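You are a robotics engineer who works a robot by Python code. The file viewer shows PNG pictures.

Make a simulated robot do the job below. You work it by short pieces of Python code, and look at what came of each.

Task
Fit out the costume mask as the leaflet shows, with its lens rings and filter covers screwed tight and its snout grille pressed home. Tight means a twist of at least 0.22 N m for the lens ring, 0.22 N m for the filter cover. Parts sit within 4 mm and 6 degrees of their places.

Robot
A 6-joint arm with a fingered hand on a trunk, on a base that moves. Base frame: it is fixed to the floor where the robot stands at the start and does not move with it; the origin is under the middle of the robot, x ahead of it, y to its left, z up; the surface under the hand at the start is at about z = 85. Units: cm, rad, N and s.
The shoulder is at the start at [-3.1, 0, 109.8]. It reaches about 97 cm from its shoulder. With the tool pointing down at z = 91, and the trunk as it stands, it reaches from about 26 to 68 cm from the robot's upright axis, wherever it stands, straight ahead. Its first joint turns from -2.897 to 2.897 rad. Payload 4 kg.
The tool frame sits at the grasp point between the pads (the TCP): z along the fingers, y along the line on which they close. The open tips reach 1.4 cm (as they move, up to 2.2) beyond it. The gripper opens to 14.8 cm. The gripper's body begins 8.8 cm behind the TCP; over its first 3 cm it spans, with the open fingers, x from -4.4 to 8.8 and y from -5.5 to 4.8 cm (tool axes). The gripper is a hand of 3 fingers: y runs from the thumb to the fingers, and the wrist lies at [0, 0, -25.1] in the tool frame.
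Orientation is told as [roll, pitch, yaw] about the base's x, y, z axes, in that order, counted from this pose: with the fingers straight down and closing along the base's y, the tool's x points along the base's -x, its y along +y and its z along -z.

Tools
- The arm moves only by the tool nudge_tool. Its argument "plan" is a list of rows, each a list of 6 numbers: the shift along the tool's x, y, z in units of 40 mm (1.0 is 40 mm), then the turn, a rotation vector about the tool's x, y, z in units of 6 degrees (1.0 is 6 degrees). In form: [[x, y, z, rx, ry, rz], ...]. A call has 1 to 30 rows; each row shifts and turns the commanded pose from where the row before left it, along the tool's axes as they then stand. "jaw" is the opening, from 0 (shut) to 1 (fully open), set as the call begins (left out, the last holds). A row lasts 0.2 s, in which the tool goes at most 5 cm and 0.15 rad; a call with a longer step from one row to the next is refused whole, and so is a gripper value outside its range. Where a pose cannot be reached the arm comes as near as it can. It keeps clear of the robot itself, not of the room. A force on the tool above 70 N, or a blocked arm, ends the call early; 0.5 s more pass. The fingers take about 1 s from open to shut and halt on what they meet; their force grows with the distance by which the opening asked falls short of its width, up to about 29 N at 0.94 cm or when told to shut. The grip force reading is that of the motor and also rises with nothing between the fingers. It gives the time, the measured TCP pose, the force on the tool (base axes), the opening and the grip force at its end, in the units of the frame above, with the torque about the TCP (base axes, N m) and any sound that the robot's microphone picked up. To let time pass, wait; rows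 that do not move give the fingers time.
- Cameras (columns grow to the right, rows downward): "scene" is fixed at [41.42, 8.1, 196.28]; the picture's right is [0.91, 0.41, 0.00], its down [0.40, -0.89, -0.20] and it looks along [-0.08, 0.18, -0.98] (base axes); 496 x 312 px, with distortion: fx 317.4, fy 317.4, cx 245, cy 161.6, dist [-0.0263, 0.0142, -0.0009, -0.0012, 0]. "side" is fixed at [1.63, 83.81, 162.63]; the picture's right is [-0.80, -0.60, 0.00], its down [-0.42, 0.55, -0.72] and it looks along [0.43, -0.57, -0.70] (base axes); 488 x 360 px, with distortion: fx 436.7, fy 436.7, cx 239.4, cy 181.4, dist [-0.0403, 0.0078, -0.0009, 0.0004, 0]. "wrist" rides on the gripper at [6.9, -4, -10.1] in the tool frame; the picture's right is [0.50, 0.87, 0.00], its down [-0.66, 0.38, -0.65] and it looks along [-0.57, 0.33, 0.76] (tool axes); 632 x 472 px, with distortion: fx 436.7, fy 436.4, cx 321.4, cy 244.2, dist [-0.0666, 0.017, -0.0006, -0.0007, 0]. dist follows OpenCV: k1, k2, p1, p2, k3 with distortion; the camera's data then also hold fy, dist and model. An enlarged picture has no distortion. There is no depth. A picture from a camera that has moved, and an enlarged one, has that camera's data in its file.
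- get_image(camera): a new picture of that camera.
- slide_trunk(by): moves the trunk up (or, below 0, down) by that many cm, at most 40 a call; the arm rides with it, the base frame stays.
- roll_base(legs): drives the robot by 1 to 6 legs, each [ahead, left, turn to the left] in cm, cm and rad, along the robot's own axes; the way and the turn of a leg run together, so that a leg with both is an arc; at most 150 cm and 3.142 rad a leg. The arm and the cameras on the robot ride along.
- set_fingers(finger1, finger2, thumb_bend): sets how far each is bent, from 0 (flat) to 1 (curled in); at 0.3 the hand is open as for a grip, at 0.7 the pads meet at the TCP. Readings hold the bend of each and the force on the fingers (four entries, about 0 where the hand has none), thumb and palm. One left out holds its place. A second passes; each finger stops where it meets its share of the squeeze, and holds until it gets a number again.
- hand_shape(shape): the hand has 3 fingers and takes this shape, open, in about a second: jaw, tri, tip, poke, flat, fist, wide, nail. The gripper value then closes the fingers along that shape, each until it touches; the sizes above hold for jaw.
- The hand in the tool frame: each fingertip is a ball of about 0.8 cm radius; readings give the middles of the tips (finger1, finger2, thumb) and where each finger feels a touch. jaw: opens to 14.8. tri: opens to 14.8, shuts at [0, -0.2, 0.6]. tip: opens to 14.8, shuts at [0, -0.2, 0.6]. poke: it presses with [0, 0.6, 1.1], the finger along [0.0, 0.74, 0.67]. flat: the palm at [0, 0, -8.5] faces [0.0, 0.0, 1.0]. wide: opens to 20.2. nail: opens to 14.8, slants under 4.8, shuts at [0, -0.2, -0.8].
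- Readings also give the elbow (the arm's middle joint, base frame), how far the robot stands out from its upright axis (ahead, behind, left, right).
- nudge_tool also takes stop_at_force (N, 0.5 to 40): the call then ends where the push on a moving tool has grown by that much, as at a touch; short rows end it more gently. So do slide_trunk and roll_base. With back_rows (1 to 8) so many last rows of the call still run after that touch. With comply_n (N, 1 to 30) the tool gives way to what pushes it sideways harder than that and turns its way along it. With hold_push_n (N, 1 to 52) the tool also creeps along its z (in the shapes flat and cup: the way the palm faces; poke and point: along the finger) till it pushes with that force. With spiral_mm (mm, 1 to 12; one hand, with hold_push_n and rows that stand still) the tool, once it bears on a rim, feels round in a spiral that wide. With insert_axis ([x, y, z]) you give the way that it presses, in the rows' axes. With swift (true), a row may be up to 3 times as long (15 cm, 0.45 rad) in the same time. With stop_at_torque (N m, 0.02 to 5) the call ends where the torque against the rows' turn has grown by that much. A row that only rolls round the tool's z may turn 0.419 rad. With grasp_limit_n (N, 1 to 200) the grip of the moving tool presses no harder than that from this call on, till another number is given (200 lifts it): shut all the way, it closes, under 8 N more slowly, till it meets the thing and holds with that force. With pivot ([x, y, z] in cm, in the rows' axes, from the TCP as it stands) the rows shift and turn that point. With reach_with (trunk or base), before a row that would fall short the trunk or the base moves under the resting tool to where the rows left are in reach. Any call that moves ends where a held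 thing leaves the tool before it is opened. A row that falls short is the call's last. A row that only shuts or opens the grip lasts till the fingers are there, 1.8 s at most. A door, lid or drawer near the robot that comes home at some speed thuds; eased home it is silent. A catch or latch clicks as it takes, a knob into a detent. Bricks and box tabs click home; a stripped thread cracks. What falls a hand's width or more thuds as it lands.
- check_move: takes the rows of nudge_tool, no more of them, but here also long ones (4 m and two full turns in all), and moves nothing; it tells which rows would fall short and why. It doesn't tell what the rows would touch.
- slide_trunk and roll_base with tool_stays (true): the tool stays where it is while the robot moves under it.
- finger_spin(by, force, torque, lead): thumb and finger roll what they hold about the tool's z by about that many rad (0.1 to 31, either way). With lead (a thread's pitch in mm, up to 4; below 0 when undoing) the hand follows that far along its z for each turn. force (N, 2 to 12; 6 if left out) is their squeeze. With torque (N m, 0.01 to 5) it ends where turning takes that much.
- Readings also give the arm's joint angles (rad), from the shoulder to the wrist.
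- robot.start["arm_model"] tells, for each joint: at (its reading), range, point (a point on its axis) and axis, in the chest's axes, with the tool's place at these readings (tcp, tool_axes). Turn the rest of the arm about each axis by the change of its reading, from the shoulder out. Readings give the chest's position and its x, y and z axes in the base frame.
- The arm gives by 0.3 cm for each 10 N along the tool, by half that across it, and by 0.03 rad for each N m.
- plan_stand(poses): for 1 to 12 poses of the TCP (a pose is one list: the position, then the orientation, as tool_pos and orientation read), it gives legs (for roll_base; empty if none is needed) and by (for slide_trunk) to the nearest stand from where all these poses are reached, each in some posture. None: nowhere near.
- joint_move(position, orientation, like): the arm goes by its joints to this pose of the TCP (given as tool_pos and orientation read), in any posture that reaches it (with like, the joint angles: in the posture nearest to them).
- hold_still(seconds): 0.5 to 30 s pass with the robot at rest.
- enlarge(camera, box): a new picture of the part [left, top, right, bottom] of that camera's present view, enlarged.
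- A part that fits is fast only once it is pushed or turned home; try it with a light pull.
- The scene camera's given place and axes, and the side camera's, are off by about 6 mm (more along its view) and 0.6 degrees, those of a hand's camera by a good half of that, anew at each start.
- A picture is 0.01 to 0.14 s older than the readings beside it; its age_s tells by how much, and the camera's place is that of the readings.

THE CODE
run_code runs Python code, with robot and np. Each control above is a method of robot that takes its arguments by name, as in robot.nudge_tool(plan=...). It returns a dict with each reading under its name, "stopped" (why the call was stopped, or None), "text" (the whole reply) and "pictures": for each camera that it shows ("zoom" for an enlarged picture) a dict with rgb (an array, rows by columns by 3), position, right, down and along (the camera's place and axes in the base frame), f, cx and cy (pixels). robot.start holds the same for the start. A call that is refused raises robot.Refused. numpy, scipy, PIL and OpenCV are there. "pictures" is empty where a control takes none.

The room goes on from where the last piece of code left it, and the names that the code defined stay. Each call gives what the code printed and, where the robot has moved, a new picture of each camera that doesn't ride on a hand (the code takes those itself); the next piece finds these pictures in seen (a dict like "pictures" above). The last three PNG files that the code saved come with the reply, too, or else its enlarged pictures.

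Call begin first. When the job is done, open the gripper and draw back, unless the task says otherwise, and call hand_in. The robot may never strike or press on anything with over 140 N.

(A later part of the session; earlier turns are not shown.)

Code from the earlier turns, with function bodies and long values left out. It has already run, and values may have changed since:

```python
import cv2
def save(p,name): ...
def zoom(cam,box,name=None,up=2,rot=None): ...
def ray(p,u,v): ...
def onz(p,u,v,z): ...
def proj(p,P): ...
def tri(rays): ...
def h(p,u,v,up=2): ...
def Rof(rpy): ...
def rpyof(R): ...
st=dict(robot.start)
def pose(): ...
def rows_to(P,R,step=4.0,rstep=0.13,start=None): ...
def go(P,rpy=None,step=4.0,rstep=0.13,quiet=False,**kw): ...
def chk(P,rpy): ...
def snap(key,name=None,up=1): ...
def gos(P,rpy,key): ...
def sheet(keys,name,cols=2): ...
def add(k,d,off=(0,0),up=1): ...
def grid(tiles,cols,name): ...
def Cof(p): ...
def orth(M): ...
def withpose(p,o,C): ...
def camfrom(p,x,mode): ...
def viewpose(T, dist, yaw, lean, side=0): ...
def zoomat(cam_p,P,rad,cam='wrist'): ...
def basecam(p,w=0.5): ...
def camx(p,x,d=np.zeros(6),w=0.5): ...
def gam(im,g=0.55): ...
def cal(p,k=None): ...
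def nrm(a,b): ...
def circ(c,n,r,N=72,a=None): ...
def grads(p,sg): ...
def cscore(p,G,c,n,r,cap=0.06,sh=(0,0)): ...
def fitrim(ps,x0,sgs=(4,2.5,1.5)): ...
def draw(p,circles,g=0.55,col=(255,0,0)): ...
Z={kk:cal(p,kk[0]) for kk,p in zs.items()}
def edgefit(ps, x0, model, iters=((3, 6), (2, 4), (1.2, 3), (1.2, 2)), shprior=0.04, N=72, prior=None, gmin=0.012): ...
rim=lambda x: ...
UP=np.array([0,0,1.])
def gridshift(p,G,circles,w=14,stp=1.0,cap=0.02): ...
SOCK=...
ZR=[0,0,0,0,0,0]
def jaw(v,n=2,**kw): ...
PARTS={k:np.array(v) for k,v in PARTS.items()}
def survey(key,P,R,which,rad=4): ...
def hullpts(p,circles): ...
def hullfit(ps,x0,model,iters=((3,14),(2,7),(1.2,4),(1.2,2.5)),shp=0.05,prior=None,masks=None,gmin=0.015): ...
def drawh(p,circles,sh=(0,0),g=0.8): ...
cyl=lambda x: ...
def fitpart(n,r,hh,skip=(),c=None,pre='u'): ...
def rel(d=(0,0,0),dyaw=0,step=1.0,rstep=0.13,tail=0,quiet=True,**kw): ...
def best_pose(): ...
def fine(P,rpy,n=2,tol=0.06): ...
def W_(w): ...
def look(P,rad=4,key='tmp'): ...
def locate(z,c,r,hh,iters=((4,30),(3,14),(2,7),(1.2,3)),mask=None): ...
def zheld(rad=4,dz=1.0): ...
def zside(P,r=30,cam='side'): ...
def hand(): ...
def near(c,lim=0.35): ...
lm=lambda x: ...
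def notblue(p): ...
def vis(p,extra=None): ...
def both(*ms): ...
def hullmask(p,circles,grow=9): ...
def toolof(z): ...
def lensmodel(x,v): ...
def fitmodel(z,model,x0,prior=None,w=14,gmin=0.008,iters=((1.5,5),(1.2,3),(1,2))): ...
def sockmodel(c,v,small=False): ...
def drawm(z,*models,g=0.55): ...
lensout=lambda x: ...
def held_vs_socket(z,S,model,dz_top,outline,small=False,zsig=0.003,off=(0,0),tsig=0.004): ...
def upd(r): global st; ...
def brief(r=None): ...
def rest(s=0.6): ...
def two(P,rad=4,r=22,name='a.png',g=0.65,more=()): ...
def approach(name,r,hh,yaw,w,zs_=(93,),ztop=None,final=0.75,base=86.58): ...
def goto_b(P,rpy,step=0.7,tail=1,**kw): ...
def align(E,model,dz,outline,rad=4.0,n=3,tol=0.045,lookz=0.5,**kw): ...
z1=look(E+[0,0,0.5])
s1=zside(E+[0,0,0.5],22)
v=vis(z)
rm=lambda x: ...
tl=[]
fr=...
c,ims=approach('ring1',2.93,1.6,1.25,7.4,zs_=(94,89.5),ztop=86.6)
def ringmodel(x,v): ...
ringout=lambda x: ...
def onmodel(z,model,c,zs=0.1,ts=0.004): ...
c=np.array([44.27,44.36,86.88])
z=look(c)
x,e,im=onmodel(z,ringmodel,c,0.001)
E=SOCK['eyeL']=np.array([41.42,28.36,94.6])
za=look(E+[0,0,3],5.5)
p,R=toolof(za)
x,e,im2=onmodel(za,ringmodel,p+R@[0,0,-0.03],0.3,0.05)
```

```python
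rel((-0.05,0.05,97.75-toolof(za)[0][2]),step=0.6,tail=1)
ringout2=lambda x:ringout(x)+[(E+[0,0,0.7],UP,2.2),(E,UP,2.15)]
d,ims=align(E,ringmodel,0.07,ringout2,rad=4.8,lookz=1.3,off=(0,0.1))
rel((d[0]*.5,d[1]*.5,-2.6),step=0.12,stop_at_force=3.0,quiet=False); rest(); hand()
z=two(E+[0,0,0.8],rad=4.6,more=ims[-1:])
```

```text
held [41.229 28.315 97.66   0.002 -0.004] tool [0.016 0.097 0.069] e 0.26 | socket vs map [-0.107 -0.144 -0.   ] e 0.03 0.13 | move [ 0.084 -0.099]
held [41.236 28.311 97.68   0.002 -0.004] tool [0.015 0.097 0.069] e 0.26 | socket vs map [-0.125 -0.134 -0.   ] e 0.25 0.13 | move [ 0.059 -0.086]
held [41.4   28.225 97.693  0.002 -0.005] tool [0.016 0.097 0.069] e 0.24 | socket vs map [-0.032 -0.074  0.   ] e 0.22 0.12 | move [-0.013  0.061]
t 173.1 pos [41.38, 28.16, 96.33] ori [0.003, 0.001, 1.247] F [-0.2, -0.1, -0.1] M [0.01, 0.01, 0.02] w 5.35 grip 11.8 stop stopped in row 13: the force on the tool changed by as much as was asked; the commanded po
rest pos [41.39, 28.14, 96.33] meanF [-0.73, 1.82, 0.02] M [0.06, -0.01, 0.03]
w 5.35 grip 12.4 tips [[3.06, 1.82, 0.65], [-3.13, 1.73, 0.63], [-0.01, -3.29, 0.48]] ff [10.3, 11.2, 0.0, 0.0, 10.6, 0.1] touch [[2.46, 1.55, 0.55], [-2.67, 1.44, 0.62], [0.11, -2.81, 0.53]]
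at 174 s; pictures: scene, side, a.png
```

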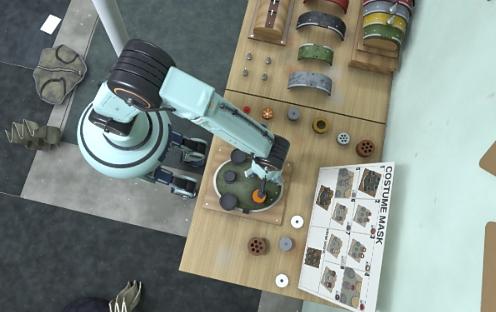

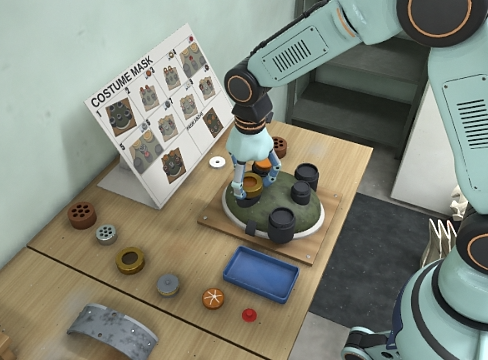

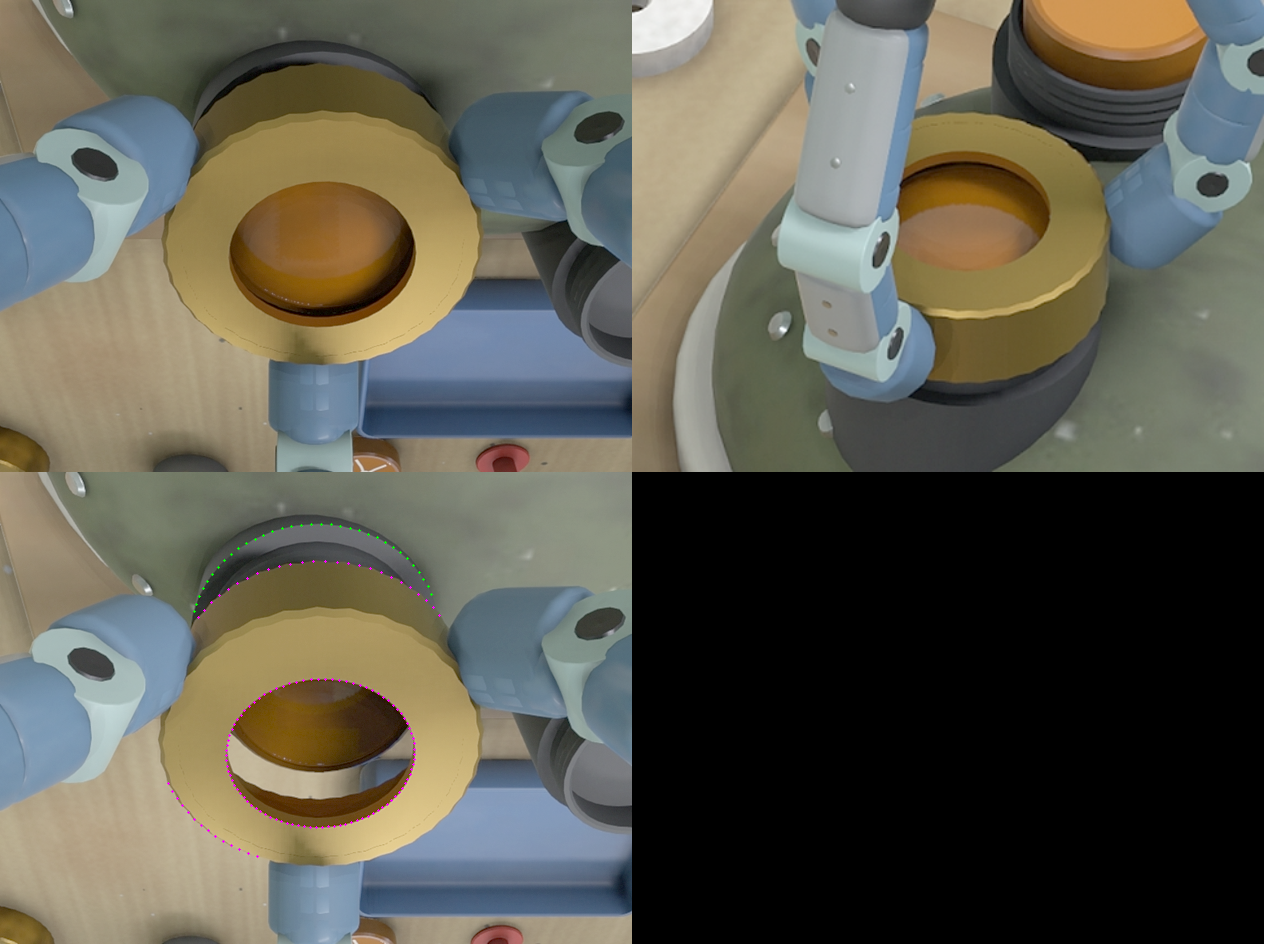

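```python
def turn(ang,rate=0.1,tq=0.15,push=4,piv=(0,0,0),**kw):
    n=int(np.ceil(abs(ang)/rate)); rows=[[0,0,0,0,0,float(ang/n/np.radians(6))]]*n
    a=dict(plan=rows,pivot=[float(v) for v in piv],**kw)
    if tq: a['stop_at_torque']=tq
    if push: a['hold_push_n']=push
    y0=st['orientation'][2]; r=upd(robot.nudge_tool(**a)); dy=(y0-st['orientation'][2]+1)%(2*np.pi)-1
    print('turned %.2f'%dy,'yaw',st['orientation'],'pos',st['tool_pos'],'F',st['force'],'M',st['moment'],'ff',st['finger forces'],(st['stopped'] or '')[:110]); return dy
rel((-0.02,0.05,0),tail=1); rest()
tot=0
for i in range(3):
    tot+=turn(0.7,piv=(0,0.11,0))
    if st['stopped']: break
z=two(E+[0,0,0.8],rad=4.6)
```

```text
rest pos [41.38, 28.16, 96.35] meanF [-0.47, 0.7, -2.82] M [0.04, -0.01, 0.02]
turned 0.69 yaw [0.005, 0.008, 0.555] pos [41.54, 28.07, 96.31] F [-0.9, 2.5, 3.0] M [0.03, -0.01, 0.02] ff [12.0, 11.4, 0.1, 0.0, 11.3, 0.0] 
turned 0.71 yaw [-0.002, 0.002, -0.15] pos [41.42, 28.17, 96.21] F [-1.4, 0.2, 3.1] M [0.02, -0.02, 0.08] ff [10.9, 11.5, 0.0, 0.0, 11.5, 0.0] 
turned 0.70 yaw [-0.001, -0.001, -0.849] pos [41.22, 28.17, 96.14] F [0.1, 1.4, 5.1] M [-0.03, 0.0, 0.01] ff [11.2, 11.6, 0.0, 0.0, 11.4, 0.1]
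at 180 s; pictures: scene, side, a.png
```

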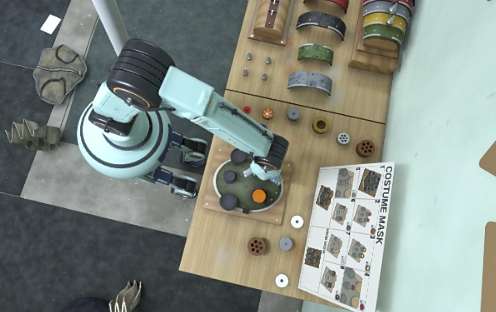

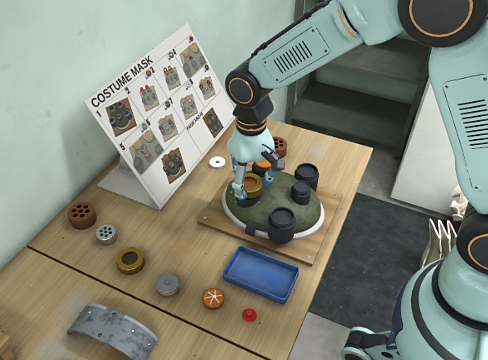

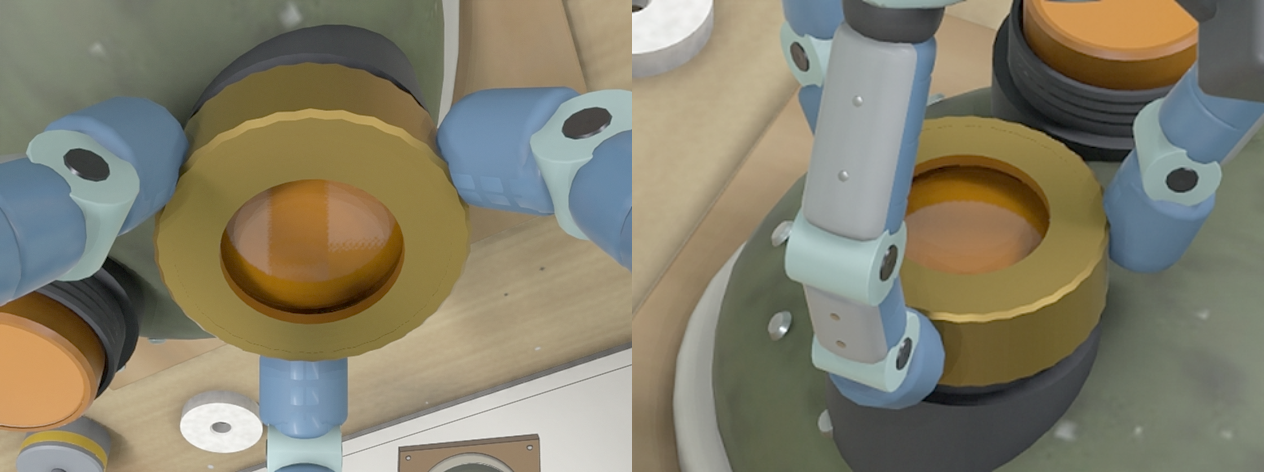

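```python
for i in range(5):
    tot+=turn(0.68,rate=0.08,piv=(0,0.11,0))
    if st['stopped']: break
print(tot,st.get("joints allow a turn about the tool's z of")); rest(); hand()
z=two(E+[0,0,0.8],rad=4.6)
```

```text
turned 0.68 yaw [0.0, -0.006, -1.528] pos [41.34, 28.22, 96.2] F [0.2, 1.8, 3.2] M [0.02, -0.02, 0.0] ff [10.7, 11.5, 0.0, 0.0, 10.7, 0.1] 
turned 0.68 yaw [-0.001, -0.006, -2.208] pos [41.41, 28.35, 96.02] F [0.3, 0.5, 3.3] M [-0.03, 0.02, 0.0] ff [10.5, 11.8, 0.1, 0.0, 11.0, 0.0] 
turned 0.68 yaw [-0.001, 0.0, -2.891] pos [41.43, 28.34, 95.99] F [0.0, 0.1, 3.7] M [0.1, -0.01, 0.03] ff [10.6, 11.5, 0.0, 0.0, 10.6, 0.1] 
turned 0.68 yaw [0.002, 0.002, 2.709] pos [41.39, 28.35, 96.0] F [0.9, 0.1, 2.7] M [0.06, -0.05, 0.03] ff [10.4, 11.2, 0.0, 0.0, 10.8, 0.0] 
turned 0.68 yaw [0.004, 0.0, 2.031] pos [41.44, 28.3, 95.96] F [0.1, 1.2, 4.2] M [0.02, -0.11, 0.04] ff [10.6, 11.4, 0.0, 0.0, 11.1, 0.1] 
5.499185307179586 [0.175, -5.76]
rest pos [41.44, 28.31, 95.96] meanF [0.01, 1.16, 3.61] M [0.03, -0.06, 0.04]
w 5.43 grip 11.9 tips [[3.02, 1.71, 0.46], [-2.95, 1.72, 0.56], [-0.03, -3.46, 0.65]] ff [10.6, 11.5, 0.1, 0.0, 11.6, 0.1] touch [[2.51, 1.42, 0.52], [-2.65, 1.43, 0.48], [0.06, -2.91, 0.69]]
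at 192 s; pictures: scene, side, a.png
```

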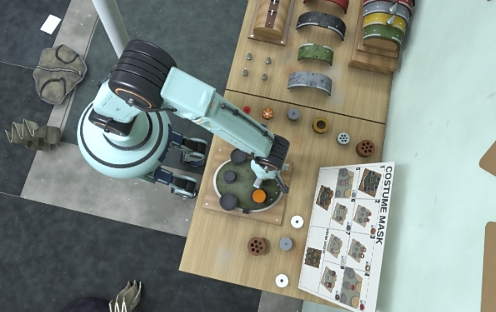

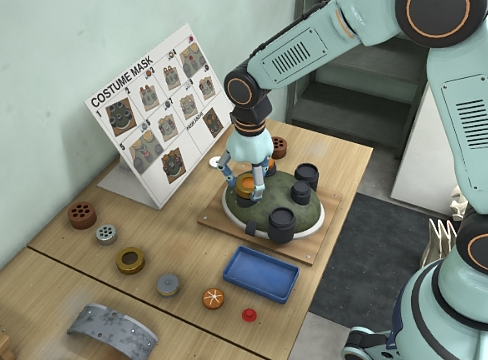

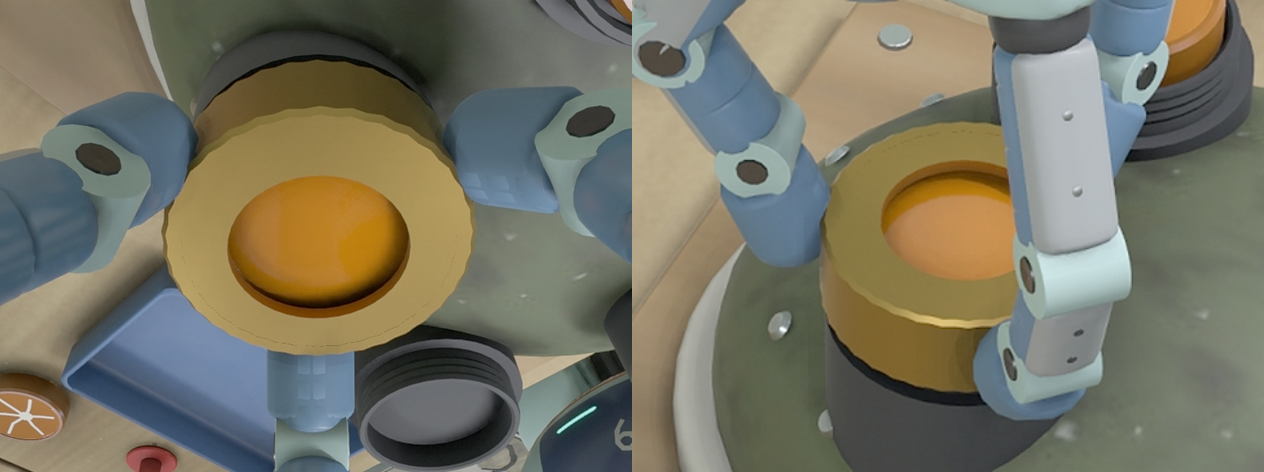

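```python
def spin_free(ang,**kw):
    n=int(np.ceil(abs(ang)/0.3)); return upd(robot.nudge_tool(plan=[[0,0,0,0,0,float(ang/n/np.radians(6))]]*n,**kw))
def regrip(E,zg,back,yaw,w=6.9,rise=2.6,force=12):
    jaw(W_(w),n=3); rel((0,0,rise),step=0.6)
    spin_free(-back)
    goto_b([E[0],E[1],zg+rise*0.6],(0,0,yaw))
    r=goto_b([E[0],E[1],zg],(0,0,yaw),step=0.4,stop_at_force=4)
    assert not r['stopped'], r['stopped']
    upd(robot.nudge_tool(plan=[ZR]*4,jaw=0.0,grasp_limit_n=force)); rest(); hand()
def tipcentre():
    T=np.array(st['fingertips'])[:,:2]; U=np.array([[.866,.5],[-.866,.5],[0,-1]]); return (2/3)*((T*U).sum(1)[:,None]*U).sum(0)
regrip(np.array([41.40,28.30]),95.9,5.49,1.24); pv=tipcentre(); print(pv)
for i in range(6):
    tot+=turn(0.6,rate=0.06,piv=(pv[0],pv[1],0))
    if st['stopped']: break
print(tot); rest(); hand()
z=two(E+[0,0,0.8],rad=4.6)
```

```text
rest pos [41.33, 28.14, 96.03] meanF [0.76, -0.15, -0.22] M [-0.05, -0.04, -0.01]
w 5.51 grip 12.4 tips [[2.9, 1.73, 0.46], [-3.07, 1.77, 0.6], [-0.04, -3.44, 0.55]] ff [9.4, 9.7, 0.1, 0.1, 10.9, 0.1] touch [[2.55, 1.41, 0.52], [-2.59, 1.63, 0.66], [-0.09, -2.94, 0.55]]
[-0.097  0.013]
turned 0.59 yaw [-0.003, 0.0, 0.643] pos [41.24, 28.29, 95.84] F [0.2, -0.5, 5.1] M [0.02, -0.07, 0.04] ff [10.1, 10.9, 0.0, 0.0, 11.6, 0.0] 
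turned 0.60 yaw [-0.003, -0.001, 0.044] pos [41.22, 28.33, 95.83] F [0.8, -0.4, 2.8] M [0.02, -0.01, 0.01] ff [10.2, 10.4, 0.0, 0.0, 11.1, 0.1] 
turned 0.60 yaw [0.001, -0.004, -0.555] pos [41.2, 28.36, 95.92] F [1.7, -0.2, 3.0] M [-0.03, -0.03, 0.01] ff [10.0, 10.8, 0.1, 0.0, 11.7, 0.1] 
turned 0.60 yaw [0.001, -0.004, -1.157] pos [41.25, 28.37, 95.88] F [0.7, -0.6, 3.6] M [0.0, -0.01, 0.03] ff [10.6, 10.2, 0.1, 0.0, 11.4, 0.0] 
turned 0.60 yaw [0.001, -0.002, -1.758] pos [41.38, 28.37, 95.59] F [1.9, -1.9, 3.1] M [-0.01, -0.01, 0.04] ff [10.4, 11.3, 0.0, 0.0, 10.6, 0.0] 
turned 0.60 yaw [-0.004, -0.001, -2.361] pos [41.39, 28.32, 95.57] F [1.0, -1.5, 4.1] M [0.02, 0.01, 0.03] ff [11.3, 10.5, 0.0, 0.1, 11.1, 0.0] 
9.098185307179586
rest pos [41.39, 28.32, 95.57] meanF [1.07, -0.52, 3.82] M [0.03, 0.0, 0.05]
w 5.37 grip 11.7 tips [[3.03, 1.65, 0.58], [-2.98, 1.69, 0.47], [-0.02, -3.39, 0.62]] ff [10.9, 10.8, 0.0, 0.0, 11.0, 0.0] touch [[2.43, 1.37, 0.49], [-2.61, 1.51, 0.46], [-0.07, -2.92, 0.61]]
at 218 s; pictures: scene, side, a.png
```

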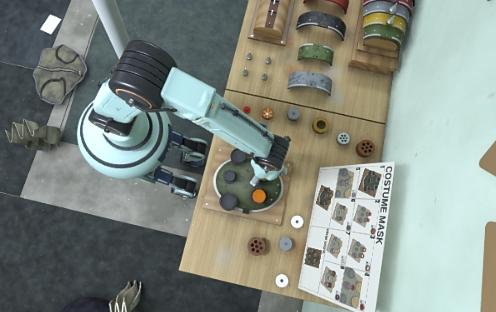

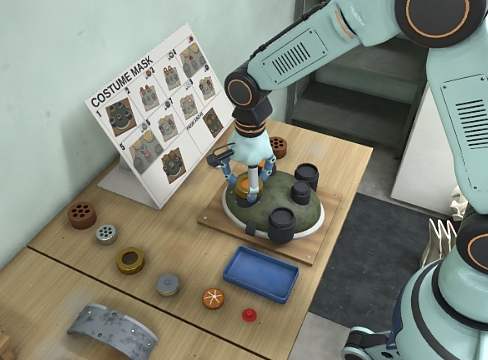

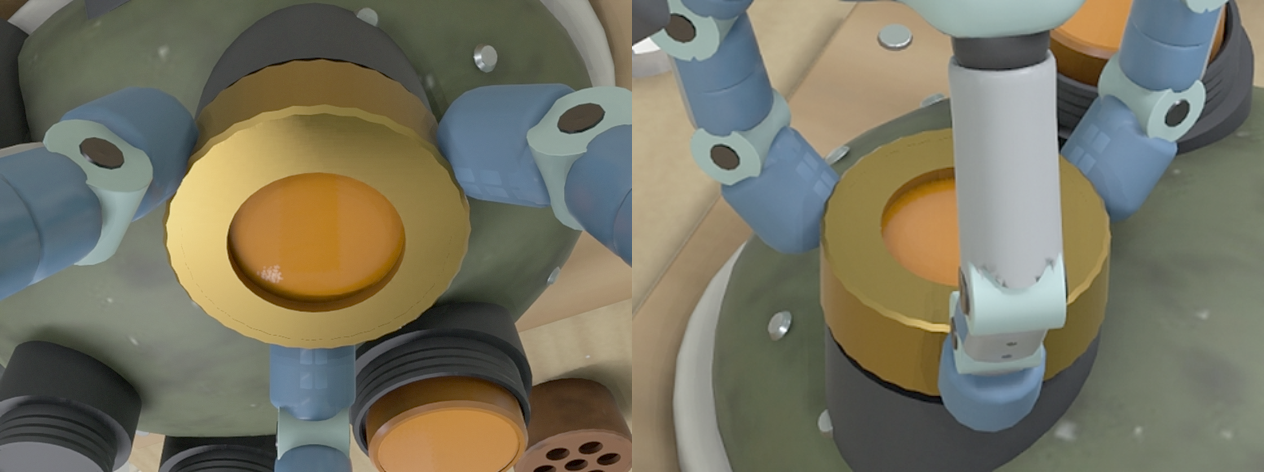

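```python
for i in range(4):
    tot+=turn(0.48,rate=0.04,tq=0.12,piv=(pv[0],pv[1],0))
    if st['stopped'] or st['moment'][2]>0.14: break
print(tot,st.get("joints allow a turn about the tool's z of")); rest(); hand()
z=two(E+[0,0,0.8],rad=4.6)
```

```text
turned 0.34 yaw [-0.002, -0.001, -2.703] pos [41.38, 28.3, 95.75] F [0.0, -0.2, 0.5] M [0.02, -0.03, 0.11] ff [10.0, 10.9, 0.0, 0.0, 11.3, 0.0] stopped in row 10: the torque grew by the amount asked; the commanded pose is now the measured one
9.438185307179586 [1.745, -4.189]
rest pos [41.38, 28.3, 95.75] meanF [0.04, -0.88, 0.7] M [0.03, 0.02, 0.14]
w 5.37 grip 12.1 tips [[3.03, 1.65, 0.58], [-3.01, 1.78, 0.5], [-0.02, -3.39, 0.62]] ff [10.1, 10.9, 0.0, 0.0, 11.3, 0.0] touch [[2.58, 1.45, 0.49], [-2.52, 1.52, 0.54], [-0.15, -2.86, 0.6]]
at 221 s; pictures: scene, side, a.png
```

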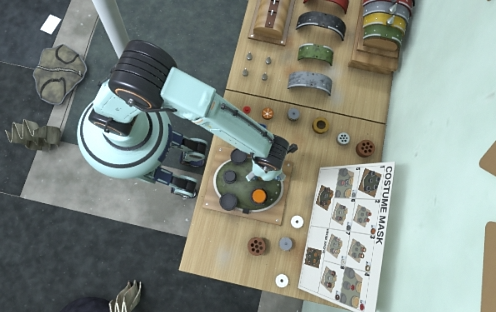

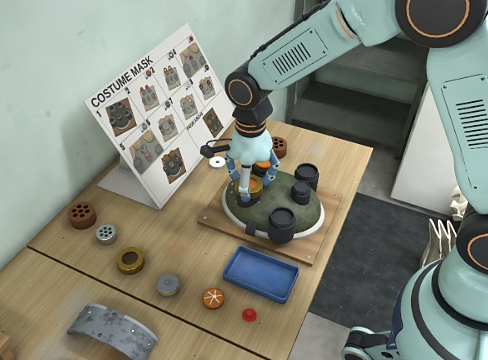

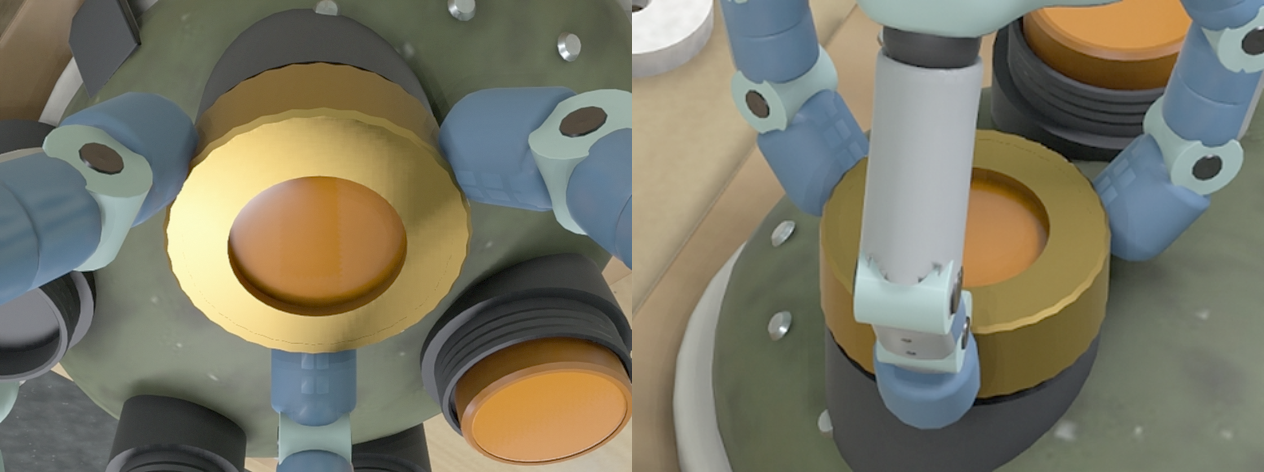

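```python
def torque(n=3):
    v=[st['moment'][2]]
    for i in range(n): v.append(upd(robot.hold_still(seconds=0.5))['moment'][2])
    return np.array(v)
def tighten(pv,goal=0.33,da=0.025,nmax=24):
    T=0
    for i in range(nmax):
        y0=st['orientation'][2]
        upd(robot.nudge_tool(plan=[[0,0,0,0,0,float(da/np.radians(6))]],pivot=[float(pv[0]),float(pv[1]),0.]))
        v=torque(2); T+=da; print('%.3f'%T,v,'yaw',st['orientation'][2],'F',st['force'],st['stopped'] or '')
        if v.mean()>goal or st['stopped']: break
    return T
tot+=tighten(pv); hand()
z=two(E+[0,0,0.8],rad=4.6)
```

```text
0.025 [0.18 0.17 0.19] yaw -2.724 F [-0.3, 0.2, 2.4] 
0.050 [0.22 0.22 0.23] yaw -2.75 F [-1.7, -1.2, 0.4] 
0.075 [0.23 0.22 0.24] yaw -2.769 F [-0.6, 0.0, 3.1] 
0.100 [0.24 0.28 0.29] yaw -2.796 F [0.1, -0.3, 1.1] 
0.125 [0.3  0.31 0.31] yaw -2.824 F [0.0, 0.3, 0.5] 
0.150 [0.32 0.33 0.31] yaw -2.846 F [0.5, 0.1, 0.4] 
0.175 [0.37 0.31 0.31] yaw -2.868 F [-0.1, -0.7, -0.1] 
0.200 [0.36 0.4  0.37] yaw -2.895 F [-0.6, -0.9, -0.3] 
w 5.4 grip 11.8 tips [[2.98, 1.74, 0.55], [-2.99, 1.81, 0.52], [-0.02, -3.39, 0.62]] ff [10.0, 10.3, 0.1, 0.0, 10.3, 0.0] touch [[2.44, 1.43, 0.51], [-2.48, 1.55, 0.54], [-0.01, -2.88, 0.65]]
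at 233 s; pictures: scene, side, a.png
```

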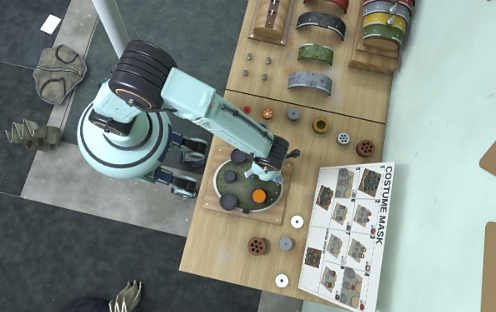

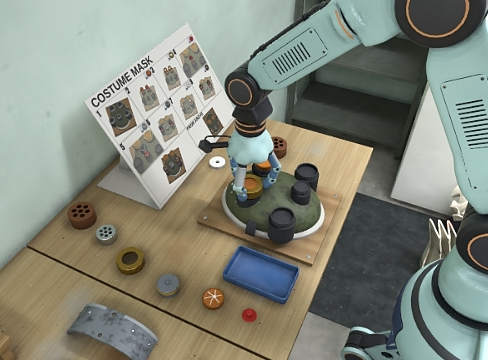

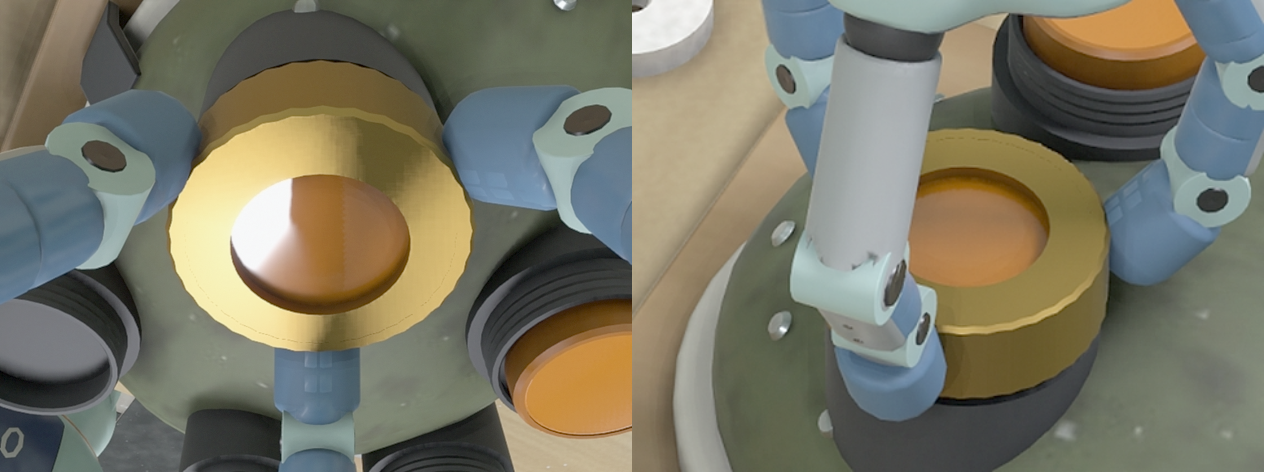

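```python
jaw(W_(6.9),n=3); rest(); rel((0,0,2.6),step=0.6)
z1=look(E+[0,0,1],4.6); x,e,im0=onmodel(z1,ringmodel,np.array([41.4,28.3,95.7]),0.1,0.05); print('ring L',x,e)
rel((0,0,4),step=1.5)
spin_free(-3.9)
go((52,52,103),(0,0,1.25),step=2.5,jaw=W_(7.4)); print(st["joints allow a turn about the tool's z of"])
PARTS['ring2'][2]=86.8
c,ims=approach('ring2',2.99,1.85,1.25,7.4,zs_=(94,89.5),ztop=86.8)
grid([im0]+ims+[snap('x')['rgb']],2,'a.png')
```

```text
rest pos [41.4, 28.31, 95.74] meanF [0.25, 0.03, 0.1] M [0.02, 0.01, 0.0]
ring L [41.472 28.294 95.814  0.001  0.001] 0.4736140480634866
t 242.9 pos [51.8, 51.97, 103.09] ori [0.001, -0.006, 1.248] F [-0.7, -0.9, 0.3] M [-0.02, -0.01, -0.01] w 7.42 grip 0.1 stop 
[5.236, -0.524]
ring2 94 [53.543 54.257 86.8  ] 0.93 w 7.42
ring2 89.5 [53.453 54.194 86.8  ] 1.11 w 7.42
at 246 s; pictures: scene, side, a.png
```

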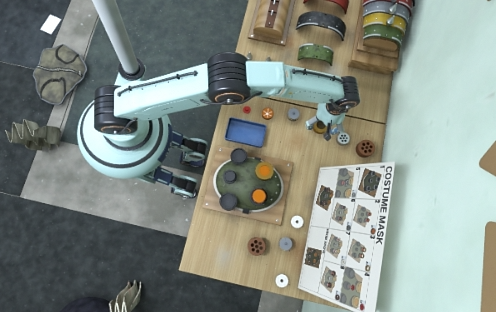

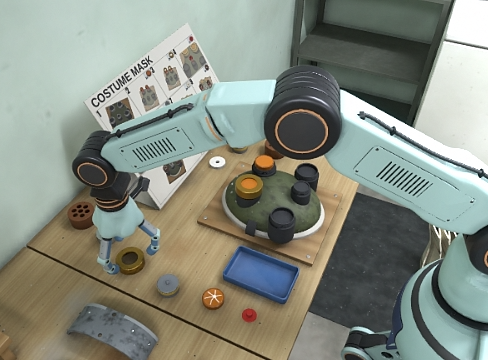

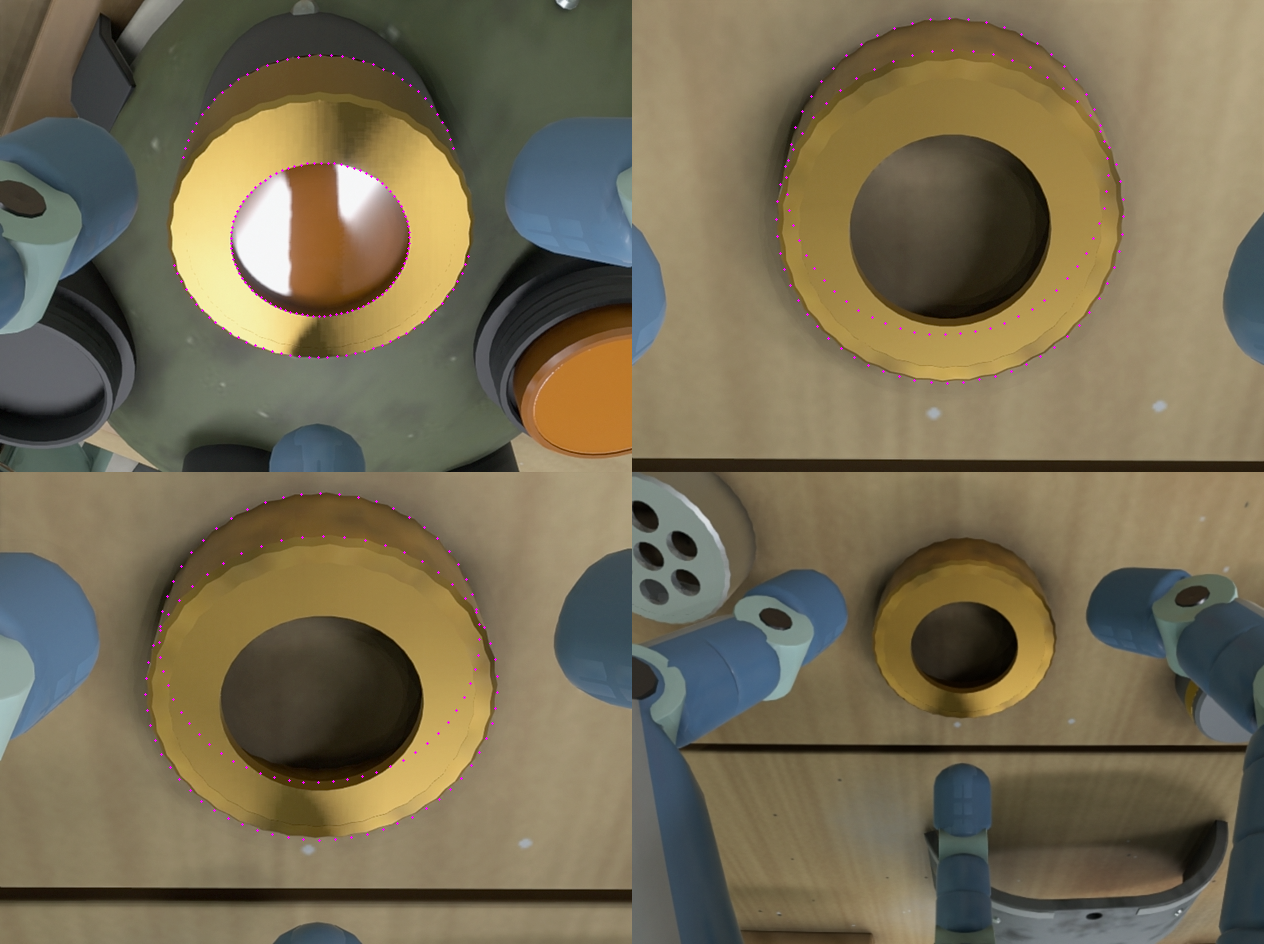

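```python
c=np.array([53.52,54.29,86.88])
r=goto_b([c[0],c[1],87.12],(0,0,1.25),step=0.5,stop_at_force=4); assert not r['stopped']
z=look(c); x,e,im=onmodel(z,ringmodel,c,0.001); p,R=toolof(z); print(x,e,p)
assert np.linalg.norm(x[:2]-p[:2])<0.35
if np.linalg.norm(x[:2]-p[:2])>0.1: rel(np.r_[x[:2]-p[:2],0],tail=1)
upd(robot.nudge_tool(plan=[ZR]*4,jaw=0.0,grasp_limit_n=12)); brief(); hand()
rel((0,0,1.5),step=0.4); hand(); assert st['width']>5
go((c[0]-2,c[1]-2,101.5),step=2,quiet=True)
E=SOCK['eyeR']=np.array([43.03,20.05,94.6])
go((E[0],E[1],101),(0,0,1.15),step=2,quiet=True); hand(); print(st["joints allow a turn about the tool's z of"])
za=look(E+[0,0,3],5.5)
p,R=toolof(za); x,e,im2=onmodel(za,ringmodel,p+R@[0,0,0.25],0.3,0.05); hd=R.T@(x[:3]-p); print(x,hd,e,tipcentre())
rel((E[0]-x[0],E[1]-x[1],97.95-p[2]),step=0.6,tail=1)
d,ims=align(E,ringmodel,hd[2],ringout2,rad=4.8,lookz=1.3,off=hd[:2])
grid([im,im2]+ims[-1:],2,'a.png')
```

```text
[53.505 54.116 86.88  -0.001  0.009] 0.5651819040197887 [53.569 54.282 87.122]
t 250.2 pos [53.5, 54.28, 87.2] ori [0.003, -0.001, 1.254] F [-0.6, -0.4, 0.2] M [-0.01, 0.01, -0.01] w 5.48 grip 12.3 stop 
w 5.48 grip 12.3 tips [[2.98, 1.78, 0.47], [-3.11, 1.85, 0.48], [0.05, -3.32, 0.58]] ff [9.8, 10.2, 0.0, 0.0, 9.8, 0.0] touch [[2.47, 1.58, 0.49], [-2.61, 1.53, 0.49], [0.03, -2.9, 0.63]]
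w 5.48 grip 12.3 tips [[2.98, 1.78, 0.47], [-3.11, 1.85, 0.48], [0.05, -3.32, 0.58]] ff [9.8, 10.3, 0.0, 0.0, 9.8, 0.0] touch [[2.49, 1.63, 0.49], [-2.68, 1.5, 0.53], [0.1, -2.97, 0.59]]
w 5.47 grip 11.7 tips [[3.04, 1.84, 0.55], [-3.04, 1.64, 0.53], [0.05, -3.32, 0.58]] ff [9.8, 10.7, 0.0, 0.0, 10.4, 0.1] touch [[2.54, 1.64, 0.52], [-2.76, 1.39, 0.64], [0.11, -2.82, 0.63]]
[5.76, -0.175]
[ 43.019  19.996 100.674   0.008   0.001] [-0.011  0.092  0.242] 0.23035648221594152 [0.058 0.122]
held [43.081 20.066 97.75   0.007  0.006] tool [0.016 0.09  0.243] e 0.24 | socket vs map [-0.014 -0.04  -0.   ] e 0.17 0.12 | move [-0.065 -0.056]
held [43.018 19.993 97.721  0.006  0.006] tool [0.015 0.092 0.243] e 0.25 | socket vs map [ 0.061  0.298 -0.   ] e 0.40 0.06 | move [0.072 0.355]
held [43.021 20.345 97.715  0.008  0.005] tool [0.007 0.092 0.242] e 0.26 | socket vs map [-0.072  0.062  0.   ] e 0.32 0.16 | move [-0.063 -0.233]
at 260 s; pictures: scene, side, a.png
```

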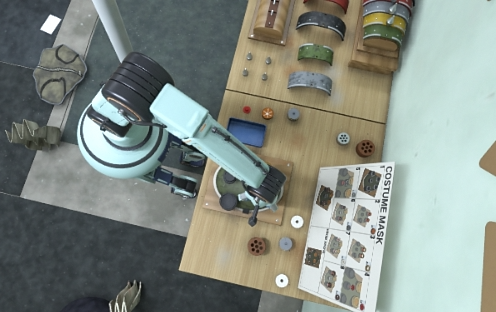

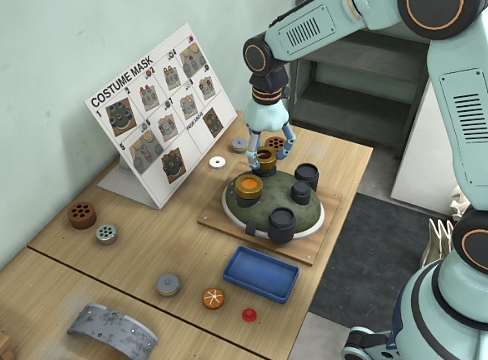

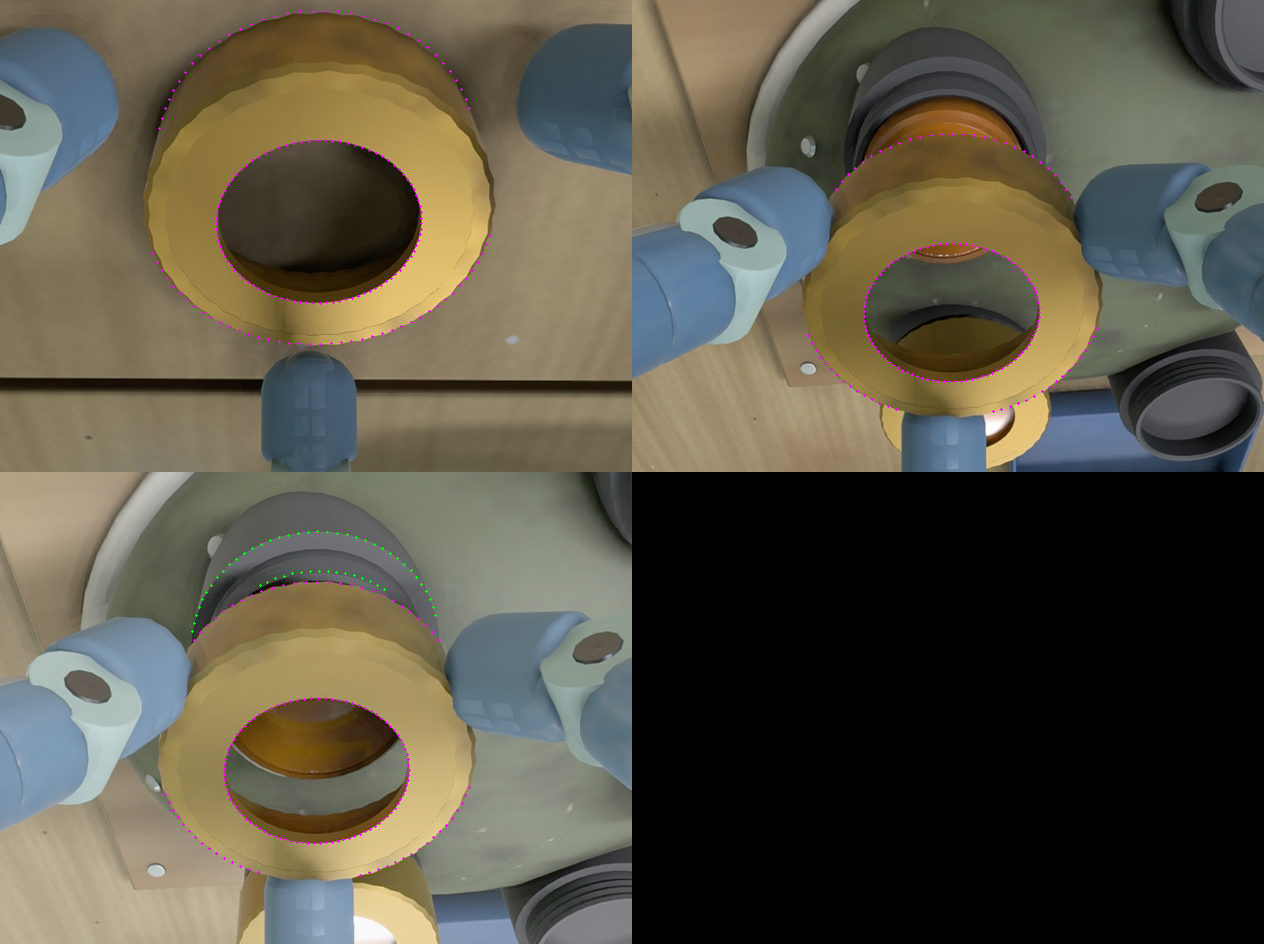

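```python
def held_vs_socket(z,S,model,dz_top,outline,small=False,zsig=0.001,off=(0,0),tsig=0.004):
    p,R=toolof(z); v=vis(z); c0=p+R@[off[0],off[1],dz_top]
    x,e,fr=fitmodel(z,lambda x:model(x,v),np.r_[c0,0,0],prior=lambda x:np.r_[(x[2]-c0[2])/zsig,x[3:5]/tsig])
    v2=vis(z,hullmask(z,outline(x)))
    y,e2,fr2=fitmodel(z,lambda y:sockmodel(y,v2,small),S,prior=lambda y:(y[2]-S[2])/0.003,gmin=0.005,w=7.5)
    print('held',x,'tool',R.T@(x[:3]-p),'e %.2f'%e,'| socket vs map',(y-S),'e %.2f %.2f'%(e2,fr2),'| move',(y-x[:3])[:2])
    return x,y,drawm(z,model(x,v),sockmodel(y,v2,small))
rel((-0.04,-0.27,0),tail=1)
d,ims=align(E,ringmodel,hd[2],ringout2,rad=4.8,lookz=1.3,off=hd[:2],n=2)
assert np.linalg.norm(d)<0.15
rel((d[0]*.5,d[1]*.5,-2.0),step=0.12,stop_at_force=3.0,quiet=False); rest(); hand()
z=two(E+[0,0,0.8],rad=4.6,more=ims[-1:])
```

```text
held [43.038 20.21  97.79   0.006  0.004] tool [-0.004  0.094  0.242] e 0.25 | socket vs map [-0.011  0.014  0.   ] e 0.23 0.14 | move [-0.019 -0.147]
held [42.915 19.971 97.748  0.005  0.003] tool [-0.004  0.095  0.242] e 0.25 | socket vs map [-0.099 -0.09  -0.   ] e 0.24 0.12 | move [ 0.016 -0.011]
t 264.7 pos [43.08, 19.96, 96.46] ori [0.003, 0.002, 1.152] F [-1.4, 0.6, 1.6] M [-0.01, -0.03, 0.01] w 5.49 grip 12.3 stop stopped in row 16: the force on the tool changed by as much as was asked; the commanded po
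rest pos [43.08, 19.96, 96.46] meanF [0.32, -0.04, 0.84] M [-0.01, -0.02, 0.02]
w 5.49 grip 12.1 tips [[2.95, 1.7, 0.47], [-3.1, 1.85, 0.47], [0.05, -3.32, 0.58]] ff [9.8, 11.5, 0.0, 0.0, 10.6, 0.1] touch [[2.48, 1.39, 0.53], [-2.68, 1.42, 0.5], [0.1, -2.92, 0.63]]
at 265 s; pictures: scene, side, a.png
```

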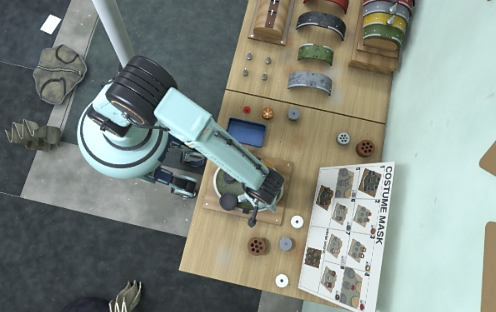

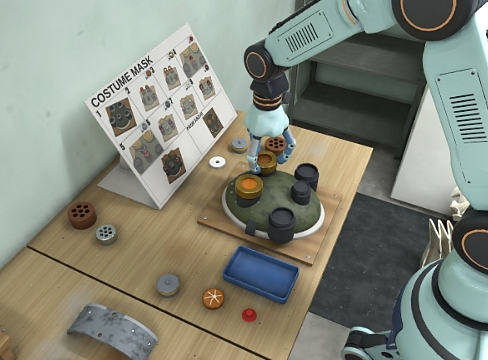

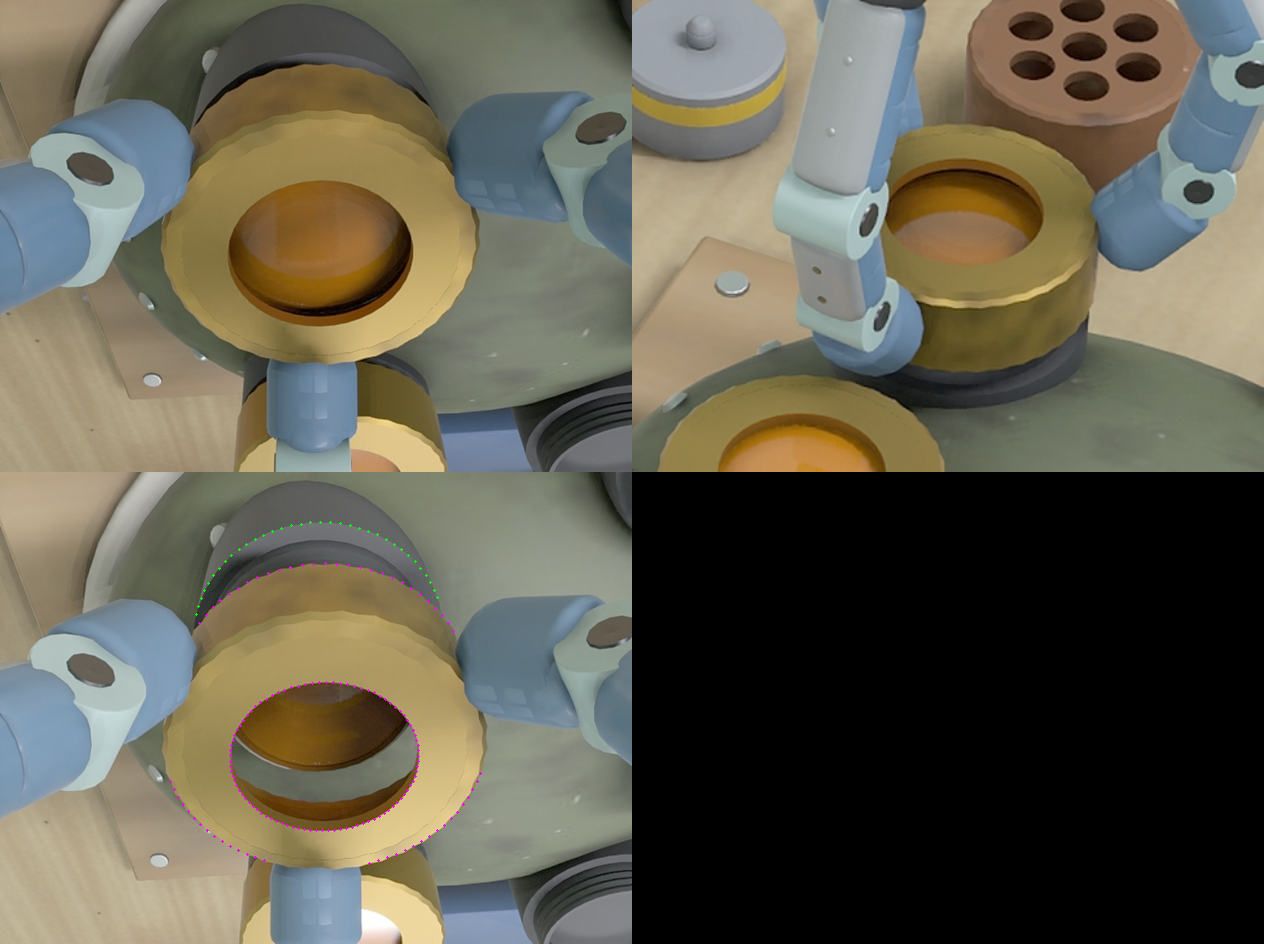

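```python
pv=np.array([0.0,0.1]); tot=0
for i in range(8):
    tot+=turn(5.14/8,rate=0.09,push=3,piv=(pv[0],pv[1],0))
    if st['stopped'] or np.hypot(*st['force'][:2])>5: break
print(tot); rest(); hand()
z=two(E+[0,0,0.8],rad=4.6)
```

```text
turned 0.64 yaw [-0.001, -0.001, 0.51] pos [43.02, 19.95, 96.42] F [-0.6, 0.8, 2.4] M [-0.04, -0.01, 0.03] ff [10.0, 12.1, 0.1, 0.0, 10.8, 0.1] 
turned 0.64 yaw [-0.002, 0.001, -0.133] pos [43.0, 19.92, 96.47] F [-0.1, -0.6, 3.4] M [0.02, 0.04, 0.05] ff [9.8, 11.6, 0.0, 0.0, 10.1, 0.0] 
turned 0.64 yaw [0.0, 0.002, -0.777] pos [43.0, 19.98, 96.43] F [0.8, 0.3, 3.4] M [-0.01, 0.01, 0.05] ff [9.8, 11.5, 0.1, 0.0, 10.0, 0.0] 
turned 0.63 yaw [0.003, 0.006, -1.412] pos [42.87, 20.0, 96.28] F [0.1, 0.8, 3.2] M [-0.02, -0.01, 0.02] ff [9.9, 11.2, 0.1, 0.0, 9.9, 0.0] 
turned 0.65 yaw [0.0, 0.004, -2.062] pos [42.97, 20.06, 96.39] F [0.2, 1.6, 3.1] M [0.02, -0.03, 0.02] ff [9.7, 11.1, 0.1, 0.1, 10.2, 0.0] 
turned 0.64 yaw [-0.002, 0.002, -2.706] pos [43.0, 20.08, 96.38] F [0.3, 0.0, 2.6] M [0.03, 0.01, 0.04] ff [9.6, 11.3, 0.1, 0.0, 10.1, 0.1] 
turned 0.64 yaw [0.0, 0.001, 2.938] pos [43.02, 20.25, 96.14] F [-0.4, 0.4, 3.1] M [-0.04, 0.01, 0.04] ff [9.3, 11.3, 0.0, 0.0, 9.7, 0.1] 
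turned 0.64 yaw [0.001, -0.001, 2.297] pos [43.02, 20.17, 96.26] F [0.2, -0.3, 3.1] M [0.02, -0.01, 0.03] ff [9.8, 11.6, 0.0, 0.0, 9.5, 0.1] 
5.138185307179587
rest pos [43.02, 20.16, 96.26] meanF [0.75, -0.02, 2.76] M [-0.01, -0.03, 0.05]
w 5.51 grip 12.5 tips [[2.92, 1.79, 0.44], [-3.13, 1.64, 0.5], [-0.04, -3.43, 0.64]] ff [9.7, 11.5, 0.0, 0.0, 9.7, 0.0] touch [[2.51, 1.56, 0.49], [-2.7, 1.39, 0.47], [0.1, -2.9, 0.55]]
at 282 s; pictures: scene, side, a.png
```

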